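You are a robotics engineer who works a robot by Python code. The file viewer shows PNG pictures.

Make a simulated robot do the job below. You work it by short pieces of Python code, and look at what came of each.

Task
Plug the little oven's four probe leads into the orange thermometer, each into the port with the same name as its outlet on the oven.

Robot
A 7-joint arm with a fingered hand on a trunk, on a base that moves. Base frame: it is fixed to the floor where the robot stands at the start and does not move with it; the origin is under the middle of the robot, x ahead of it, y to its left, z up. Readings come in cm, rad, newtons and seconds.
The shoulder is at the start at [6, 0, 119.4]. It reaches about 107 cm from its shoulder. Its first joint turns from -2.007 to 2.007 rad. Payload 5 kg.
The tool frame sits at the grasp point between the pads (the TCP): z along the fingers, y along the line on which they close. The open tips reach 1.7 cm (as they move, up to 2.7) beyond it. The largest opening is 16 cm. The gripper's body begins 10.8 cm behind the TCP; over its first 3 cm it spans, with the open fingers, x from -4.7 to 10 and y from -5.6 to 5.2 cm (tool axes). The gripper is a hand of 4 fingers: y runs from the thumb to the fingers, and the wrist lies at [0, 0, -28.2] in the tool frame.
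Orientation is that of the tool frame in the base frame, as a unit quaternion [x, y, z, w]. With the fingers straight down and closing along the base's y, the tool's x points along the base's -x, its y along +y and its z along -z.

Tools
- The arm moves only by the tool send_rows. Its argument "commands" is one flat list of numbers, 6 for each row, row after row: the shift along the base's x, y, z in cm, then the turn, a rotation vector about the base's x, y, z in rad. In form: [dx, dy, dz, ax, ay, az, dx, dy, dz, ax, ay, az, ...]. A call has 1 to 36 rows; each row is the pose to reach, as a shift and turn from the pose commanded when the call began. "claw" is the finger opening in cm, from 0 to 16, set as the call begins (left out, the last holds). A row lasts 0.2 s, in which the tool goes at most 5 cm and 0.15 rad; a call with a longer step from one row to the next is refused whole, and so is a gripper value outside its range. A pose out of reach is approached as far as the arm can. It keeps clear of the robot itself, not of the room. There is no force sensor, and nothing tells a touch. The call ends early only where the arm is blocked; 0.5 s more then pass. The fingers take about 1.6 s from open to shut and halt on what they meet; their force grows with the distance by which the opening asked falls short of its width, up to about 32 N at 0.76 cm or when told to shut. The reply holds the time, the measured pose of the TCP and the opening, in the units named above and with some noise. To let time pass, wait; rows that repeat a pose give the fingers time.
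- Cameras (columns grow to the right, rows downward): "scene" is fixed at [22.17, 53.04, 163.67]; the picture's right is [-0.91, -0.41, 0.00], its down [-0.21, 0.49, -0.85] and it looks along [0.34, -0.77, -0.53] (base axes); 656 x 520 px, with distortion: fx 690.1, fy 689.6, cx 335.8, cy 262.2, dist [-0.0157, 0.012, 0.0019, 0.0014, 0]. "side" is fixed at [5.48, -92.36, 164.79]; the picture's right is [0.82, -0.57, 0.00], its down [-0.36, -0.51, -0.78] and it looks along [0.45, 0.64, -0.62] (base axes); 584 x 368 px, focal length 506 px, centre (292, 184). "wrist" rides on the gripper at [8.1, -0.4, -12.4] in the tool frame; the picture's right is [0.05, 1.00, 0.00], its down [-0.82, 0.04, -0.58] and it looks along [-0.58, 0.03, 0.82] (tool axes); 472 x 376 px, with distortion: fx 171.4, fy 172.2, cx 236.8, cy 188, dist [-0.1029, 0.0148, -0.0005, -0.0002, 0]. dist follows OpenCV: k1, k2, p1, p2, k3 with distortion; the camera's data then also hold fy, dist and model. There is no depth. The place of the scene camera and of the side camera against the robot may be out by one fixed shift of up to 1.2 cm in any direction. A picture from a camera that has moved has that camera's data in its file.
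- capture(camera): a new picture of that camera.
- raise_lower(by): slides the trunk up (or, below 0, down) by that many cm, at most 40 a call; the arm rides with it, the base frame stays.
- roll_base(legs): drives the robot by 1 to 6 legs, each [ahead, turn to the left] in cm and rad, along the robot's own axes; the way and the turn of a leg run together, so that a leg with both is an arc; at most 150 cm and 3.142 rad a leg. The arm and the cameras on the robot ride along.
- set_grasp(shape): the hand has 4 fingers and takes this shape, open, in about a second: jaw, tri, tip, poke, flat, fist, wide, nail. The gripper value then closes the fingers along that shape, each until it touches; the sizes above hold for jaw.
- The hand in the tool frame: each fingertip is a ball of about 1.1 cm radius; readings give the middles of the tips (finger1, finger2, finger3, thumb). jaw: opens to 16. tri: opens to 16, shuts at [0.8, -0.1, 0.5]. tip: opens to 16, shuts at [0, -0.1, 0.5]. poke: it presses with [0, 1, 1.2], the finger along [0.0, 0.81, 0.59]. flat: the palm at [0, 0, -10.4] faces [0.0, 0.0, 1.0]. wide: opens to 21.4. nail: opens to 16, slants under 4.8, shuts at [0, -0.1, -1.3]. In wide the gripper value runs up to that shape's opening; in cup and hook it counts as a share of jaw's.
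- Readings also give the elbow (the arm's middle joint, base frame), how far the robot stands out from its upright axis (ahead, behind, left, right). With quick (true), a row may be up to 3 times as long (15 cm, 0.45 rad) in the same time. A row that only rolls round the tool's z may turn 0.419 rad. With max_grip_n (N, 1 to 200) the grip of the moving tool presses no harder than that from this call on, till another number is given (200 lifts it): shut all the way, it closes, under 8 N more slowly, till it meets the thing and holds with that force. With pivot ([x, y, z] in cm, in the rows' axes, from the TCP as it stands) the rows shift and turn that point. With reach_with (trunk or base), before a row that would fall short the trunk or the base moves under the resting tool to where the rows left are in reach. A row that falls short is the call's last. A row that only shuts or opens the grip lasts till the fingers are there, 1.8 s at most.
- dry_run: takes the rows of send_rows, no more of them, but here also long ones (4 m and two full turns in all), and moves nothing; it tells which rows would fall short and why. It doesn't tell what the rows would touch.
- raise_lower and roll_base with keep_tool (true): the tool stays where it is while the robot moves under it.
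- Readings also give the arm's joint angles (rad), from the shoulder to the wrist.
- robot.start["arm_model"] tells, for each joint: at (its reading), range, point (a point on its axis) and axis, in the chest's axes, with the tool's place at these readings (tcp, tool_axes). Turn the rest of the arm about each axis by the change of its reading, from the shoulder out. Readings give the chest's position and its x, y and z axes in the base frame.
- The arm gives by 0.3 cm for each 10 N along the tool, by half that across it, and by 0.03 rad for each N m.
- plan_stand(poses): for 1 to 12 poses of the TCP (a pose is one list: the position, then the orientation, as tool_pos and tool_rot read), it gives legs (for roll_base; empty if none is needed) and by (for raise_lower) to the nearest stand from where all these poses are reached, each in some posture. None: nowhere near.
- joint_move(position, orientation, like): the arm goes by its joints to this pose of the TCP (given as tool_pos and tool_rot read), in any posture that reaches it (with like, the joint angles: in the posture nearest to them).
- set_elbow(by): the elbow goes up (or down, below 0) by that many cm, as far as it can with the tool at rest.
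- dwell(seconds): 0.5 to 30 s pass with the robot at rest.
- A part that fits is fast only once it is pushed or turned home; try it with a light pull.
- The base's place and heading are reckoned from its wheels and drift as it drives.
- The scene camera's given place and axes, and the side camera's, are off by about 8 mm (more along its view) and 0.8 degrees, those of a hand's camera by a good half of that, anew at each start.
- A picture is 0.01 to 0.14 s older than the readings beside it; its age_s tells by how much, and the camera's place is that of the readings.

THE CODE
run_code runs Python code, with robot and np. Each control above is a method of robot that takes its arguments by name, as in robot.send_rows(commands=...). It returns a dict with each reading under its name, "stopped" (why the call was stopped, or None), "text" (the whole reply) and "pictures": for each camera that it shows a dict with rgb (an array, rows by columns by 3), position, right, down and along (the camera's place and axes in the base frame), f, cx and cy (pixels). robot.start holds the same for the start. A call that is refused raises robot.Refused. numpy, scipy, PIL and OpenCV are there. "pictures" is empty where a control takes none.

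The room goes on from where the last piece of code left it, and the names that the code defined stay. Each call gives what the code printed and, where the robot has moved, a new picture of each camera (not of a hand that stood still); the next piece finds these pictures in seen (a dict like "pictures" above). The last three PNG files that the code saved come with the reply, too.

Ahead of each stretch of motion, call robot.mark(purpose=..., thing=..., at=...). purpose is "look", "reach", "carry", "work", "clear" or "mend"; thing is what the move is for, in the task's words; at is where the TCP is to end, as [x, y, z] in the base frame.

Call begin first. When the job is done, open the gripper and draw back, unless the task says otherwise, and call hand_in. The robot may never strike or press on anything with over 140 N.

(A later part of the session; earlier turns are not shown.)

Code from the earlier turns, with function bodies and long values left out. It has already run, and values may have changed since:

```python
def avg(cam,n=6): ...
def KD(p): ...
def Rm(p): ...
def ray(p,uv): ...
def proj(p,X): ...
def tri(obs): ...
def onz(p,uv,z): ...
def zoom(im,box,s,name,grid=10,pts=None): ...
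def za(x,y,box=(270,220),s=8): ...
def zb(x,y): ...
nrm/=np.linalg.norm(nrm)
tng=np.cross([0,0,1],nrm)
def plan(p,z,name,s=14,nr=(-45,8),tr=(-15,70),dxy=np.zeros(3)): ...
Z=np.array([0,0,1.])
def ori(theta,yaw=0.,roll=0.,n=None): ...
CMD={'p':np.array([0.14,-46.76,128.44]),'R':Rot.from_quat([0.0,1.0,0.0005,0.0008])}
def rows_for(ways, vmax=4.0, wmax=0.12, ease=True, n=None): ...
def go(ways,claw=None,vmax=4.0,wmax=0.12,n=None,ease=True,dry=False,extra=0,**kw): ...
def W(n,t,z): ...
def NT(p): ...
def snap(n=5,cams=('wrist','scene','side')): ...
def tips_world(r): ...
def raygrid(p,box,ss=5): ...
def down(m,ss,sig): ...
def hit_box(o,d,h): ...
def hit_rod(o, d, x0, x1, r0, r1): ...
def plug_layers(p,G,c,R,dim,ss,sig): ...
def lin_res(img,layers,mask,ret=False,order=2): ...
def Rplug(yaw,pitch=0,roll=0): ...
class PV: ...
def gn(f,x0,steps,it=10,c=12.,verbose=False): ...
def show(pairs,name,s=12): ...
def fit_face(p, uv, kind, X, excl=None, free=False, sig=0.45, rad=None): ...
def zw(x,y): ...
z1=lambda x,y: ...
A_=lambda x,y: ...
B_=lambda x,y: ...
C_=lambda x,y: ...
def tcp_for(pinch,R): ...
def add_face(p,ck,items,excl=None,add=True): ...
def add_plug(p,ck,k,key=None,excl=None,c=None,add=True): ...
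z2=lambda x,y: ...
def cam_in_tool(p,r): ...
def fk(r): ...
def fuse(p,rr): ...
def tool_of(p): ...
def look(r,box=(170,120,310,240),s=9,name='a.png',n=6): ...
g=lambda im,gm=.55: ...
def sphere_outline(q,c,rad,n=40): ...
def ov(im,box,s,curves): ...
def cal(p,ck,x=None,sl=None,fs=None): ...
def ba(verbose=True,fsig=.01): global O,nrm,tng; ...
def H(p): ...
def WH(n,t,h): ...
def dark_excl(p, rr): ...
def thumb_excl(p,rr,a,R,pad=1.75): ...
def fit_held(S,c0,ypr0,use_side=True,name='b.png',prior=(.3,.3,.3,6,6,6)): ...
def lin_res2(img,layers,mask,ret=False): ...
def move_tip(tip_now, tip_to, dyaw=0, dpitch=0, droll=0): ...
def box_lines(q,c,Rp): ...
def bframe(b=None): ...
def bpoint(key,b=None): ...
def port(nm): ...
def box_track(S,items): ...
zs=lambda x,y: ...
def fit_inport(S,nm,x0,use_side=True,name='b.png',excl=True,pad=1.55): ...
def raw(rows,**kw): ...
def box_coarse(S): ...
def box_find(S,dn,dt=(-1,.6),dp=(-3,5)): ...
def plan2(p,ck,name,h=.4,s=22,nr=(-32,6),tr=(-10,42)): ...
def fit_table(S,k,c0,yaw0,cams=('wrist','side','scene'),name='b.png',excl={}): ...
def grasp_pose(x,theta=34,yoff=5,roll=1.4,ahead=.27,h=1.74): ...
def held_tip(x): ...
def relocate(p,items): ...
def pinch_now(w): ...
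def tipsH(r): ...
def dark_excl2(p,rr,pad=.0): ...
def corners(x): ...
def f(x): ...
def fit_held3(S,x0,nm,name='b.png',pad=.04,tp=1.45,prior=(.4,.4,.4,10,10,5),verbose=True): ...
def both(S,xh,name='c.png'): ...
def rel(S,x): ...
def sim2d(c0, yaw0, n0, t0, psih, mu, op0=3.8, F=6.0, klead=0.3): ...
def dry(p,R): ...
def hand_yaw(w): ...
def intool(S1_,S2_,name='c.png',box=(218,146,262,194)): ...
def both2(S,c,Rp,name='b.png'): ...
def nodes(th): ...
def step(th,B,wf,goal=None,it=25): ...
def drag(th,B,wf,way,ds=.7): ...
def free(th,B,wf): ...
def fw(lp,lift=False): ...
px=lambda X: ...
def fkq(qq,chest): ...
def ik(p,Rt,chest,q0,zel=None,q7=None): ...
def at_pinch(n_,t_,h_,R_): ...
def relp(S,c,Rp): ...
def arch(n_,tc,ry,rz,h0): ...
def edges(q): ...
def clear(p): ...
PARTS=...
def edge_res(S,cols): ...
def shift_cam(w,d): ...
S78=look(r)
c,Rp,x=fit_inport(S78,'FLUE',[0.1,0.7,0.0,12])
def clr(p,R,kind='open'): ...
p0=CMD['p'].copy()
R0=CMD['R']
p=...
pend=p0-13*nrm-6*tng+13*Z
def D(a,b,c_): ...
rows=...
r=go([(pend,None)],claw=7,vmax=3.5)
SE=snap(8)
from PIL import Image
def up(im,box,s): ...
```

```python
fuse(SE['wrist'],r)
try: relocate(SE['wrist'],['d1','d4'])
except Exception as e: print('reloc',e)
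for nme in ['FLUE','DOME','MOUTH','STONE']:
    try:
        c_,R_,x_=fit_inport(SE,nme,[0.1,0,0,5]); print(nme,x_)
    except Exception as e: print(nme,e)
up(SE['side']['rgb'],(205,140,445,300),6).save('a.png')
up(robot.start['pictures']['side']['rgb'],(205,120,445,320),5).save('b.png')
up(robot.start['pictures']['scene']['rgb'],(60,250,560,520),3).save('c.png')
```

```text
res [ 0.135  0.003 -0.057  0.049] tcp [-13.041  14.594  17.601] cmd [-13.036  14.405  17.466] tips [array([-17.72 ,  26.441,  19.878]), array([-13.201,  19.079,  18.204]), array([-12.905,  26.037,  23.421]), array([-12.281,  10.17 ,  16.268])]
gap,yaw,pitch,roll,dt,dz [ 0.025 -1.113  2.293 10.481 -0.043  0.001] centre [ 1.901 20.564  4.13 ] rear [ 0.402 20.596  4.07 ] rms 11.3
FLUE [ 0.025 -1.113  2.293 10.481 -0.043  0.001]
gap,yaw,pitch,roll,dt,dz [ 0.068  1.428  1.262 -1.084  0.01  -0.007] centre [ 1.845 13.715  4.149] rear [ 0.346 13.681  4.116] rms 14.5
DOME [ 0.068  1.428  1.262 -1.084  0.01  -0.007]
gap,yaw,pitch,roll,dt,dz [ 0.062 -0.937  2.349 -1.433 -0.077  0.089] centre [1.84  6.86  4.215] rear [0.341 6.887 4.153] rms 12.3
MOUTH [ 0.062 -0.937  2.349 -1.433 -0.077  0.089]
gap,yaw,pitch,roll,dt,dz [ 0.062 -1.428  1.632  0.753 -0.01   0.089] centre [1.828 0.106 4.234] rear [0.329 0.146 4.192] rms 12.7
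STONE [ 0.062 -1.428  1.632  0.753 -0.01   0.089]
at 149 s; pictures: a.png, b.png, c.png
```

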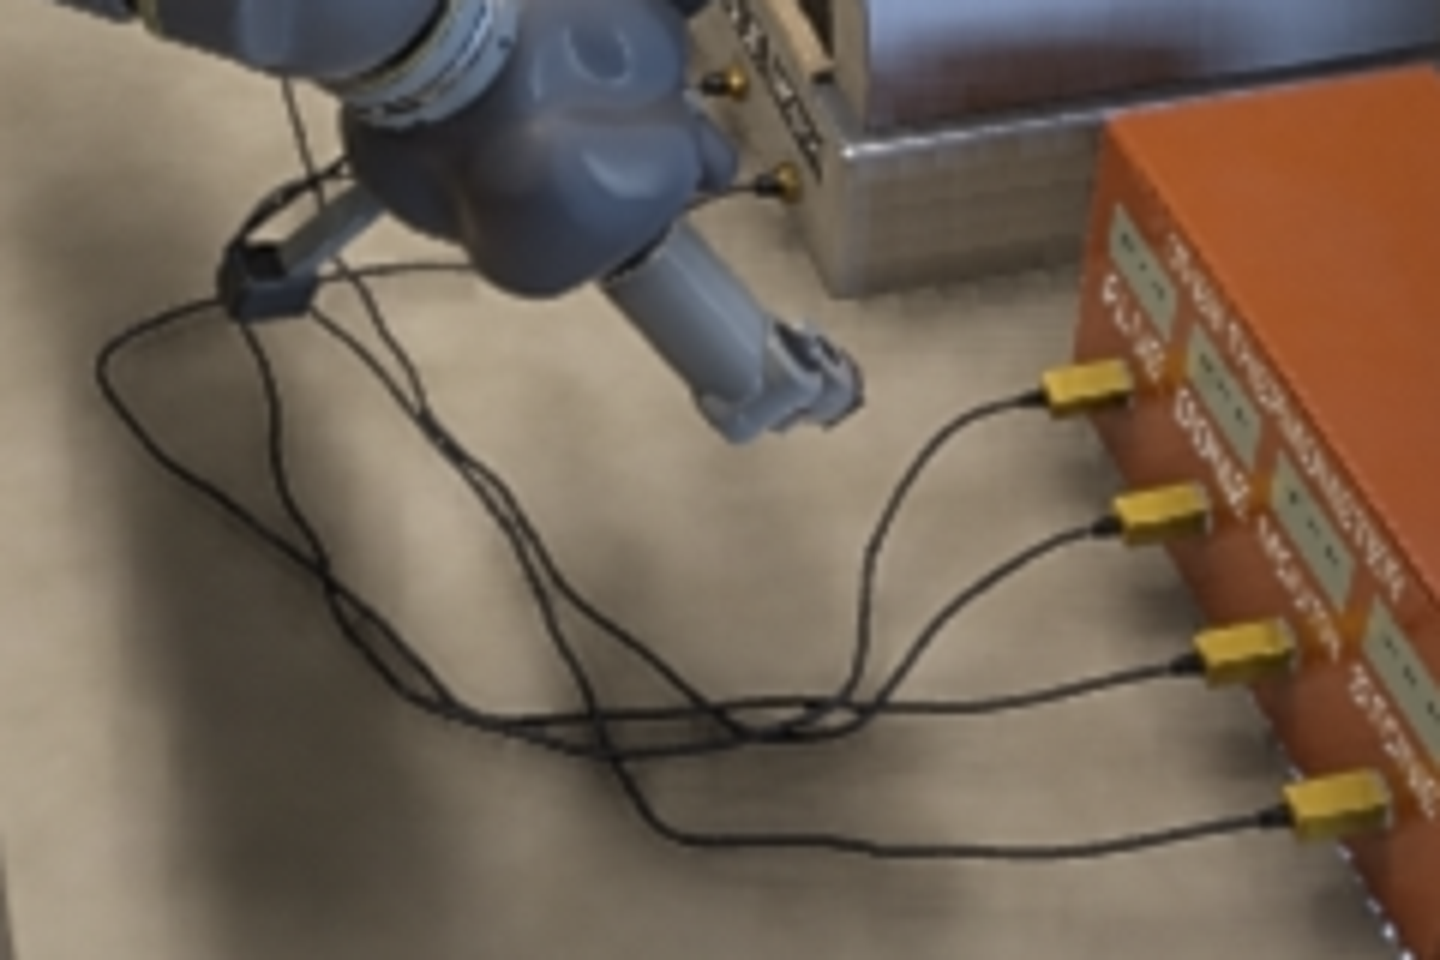

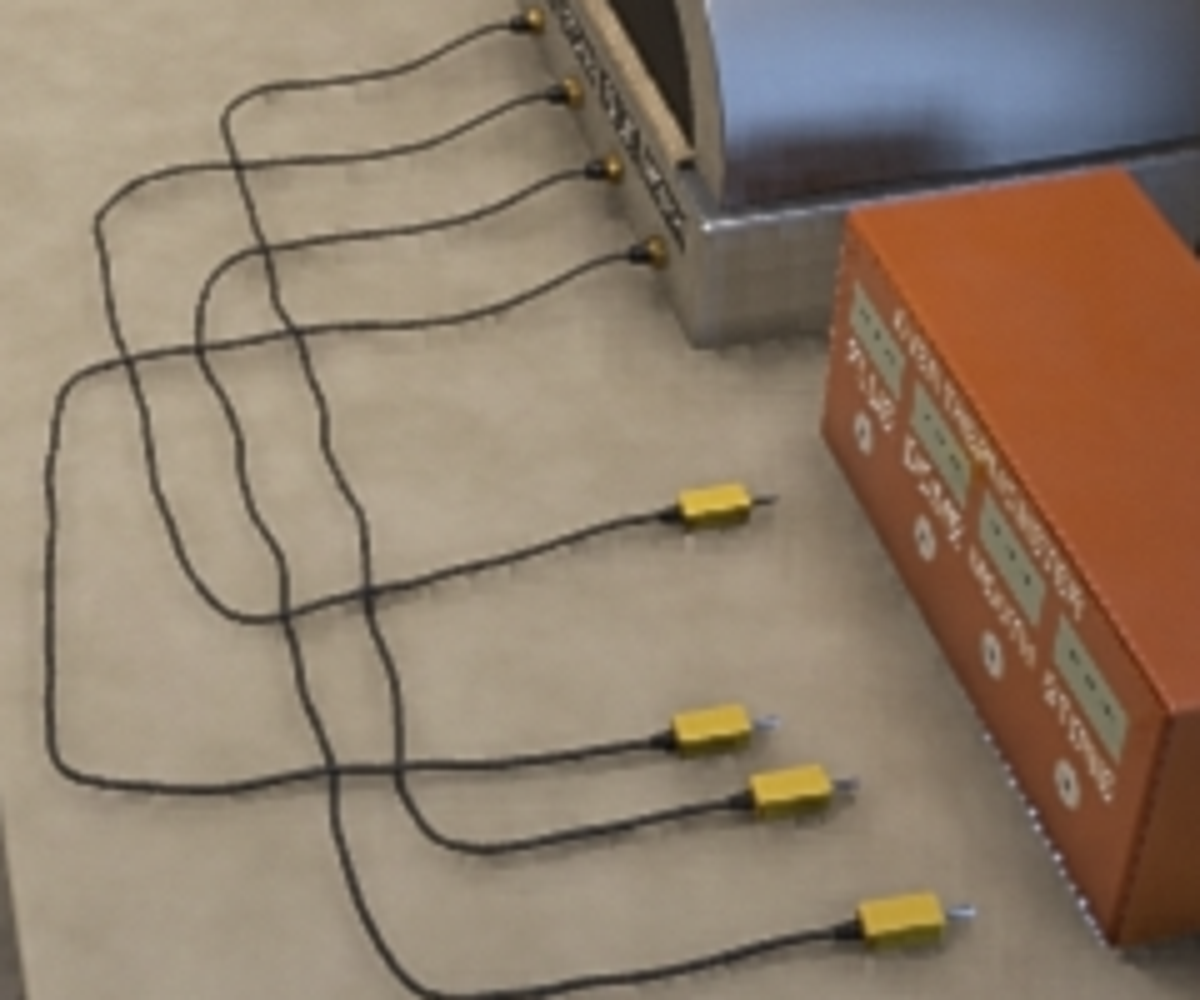

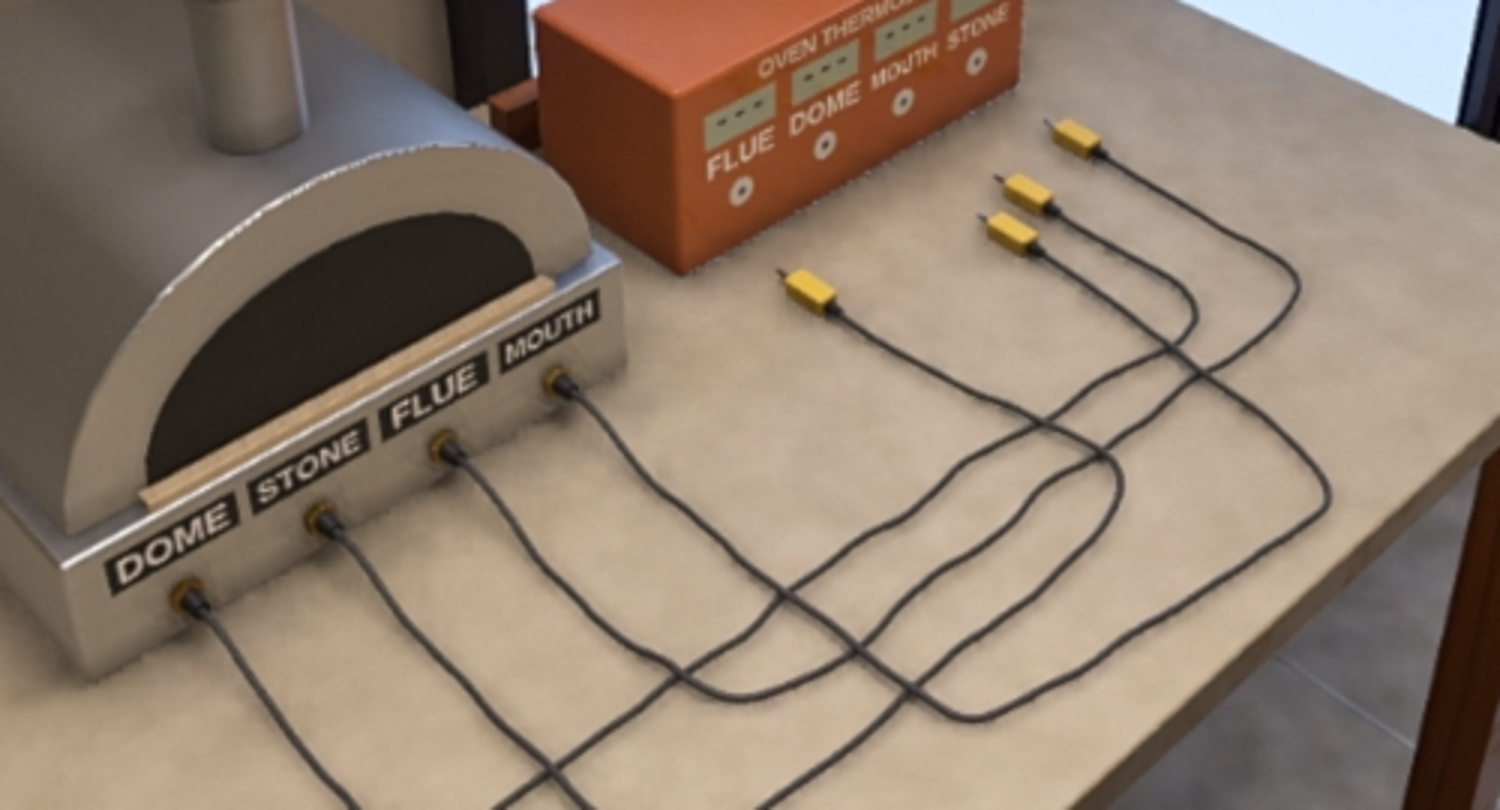

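Request:
hand_in()

```text
Handed in.
```

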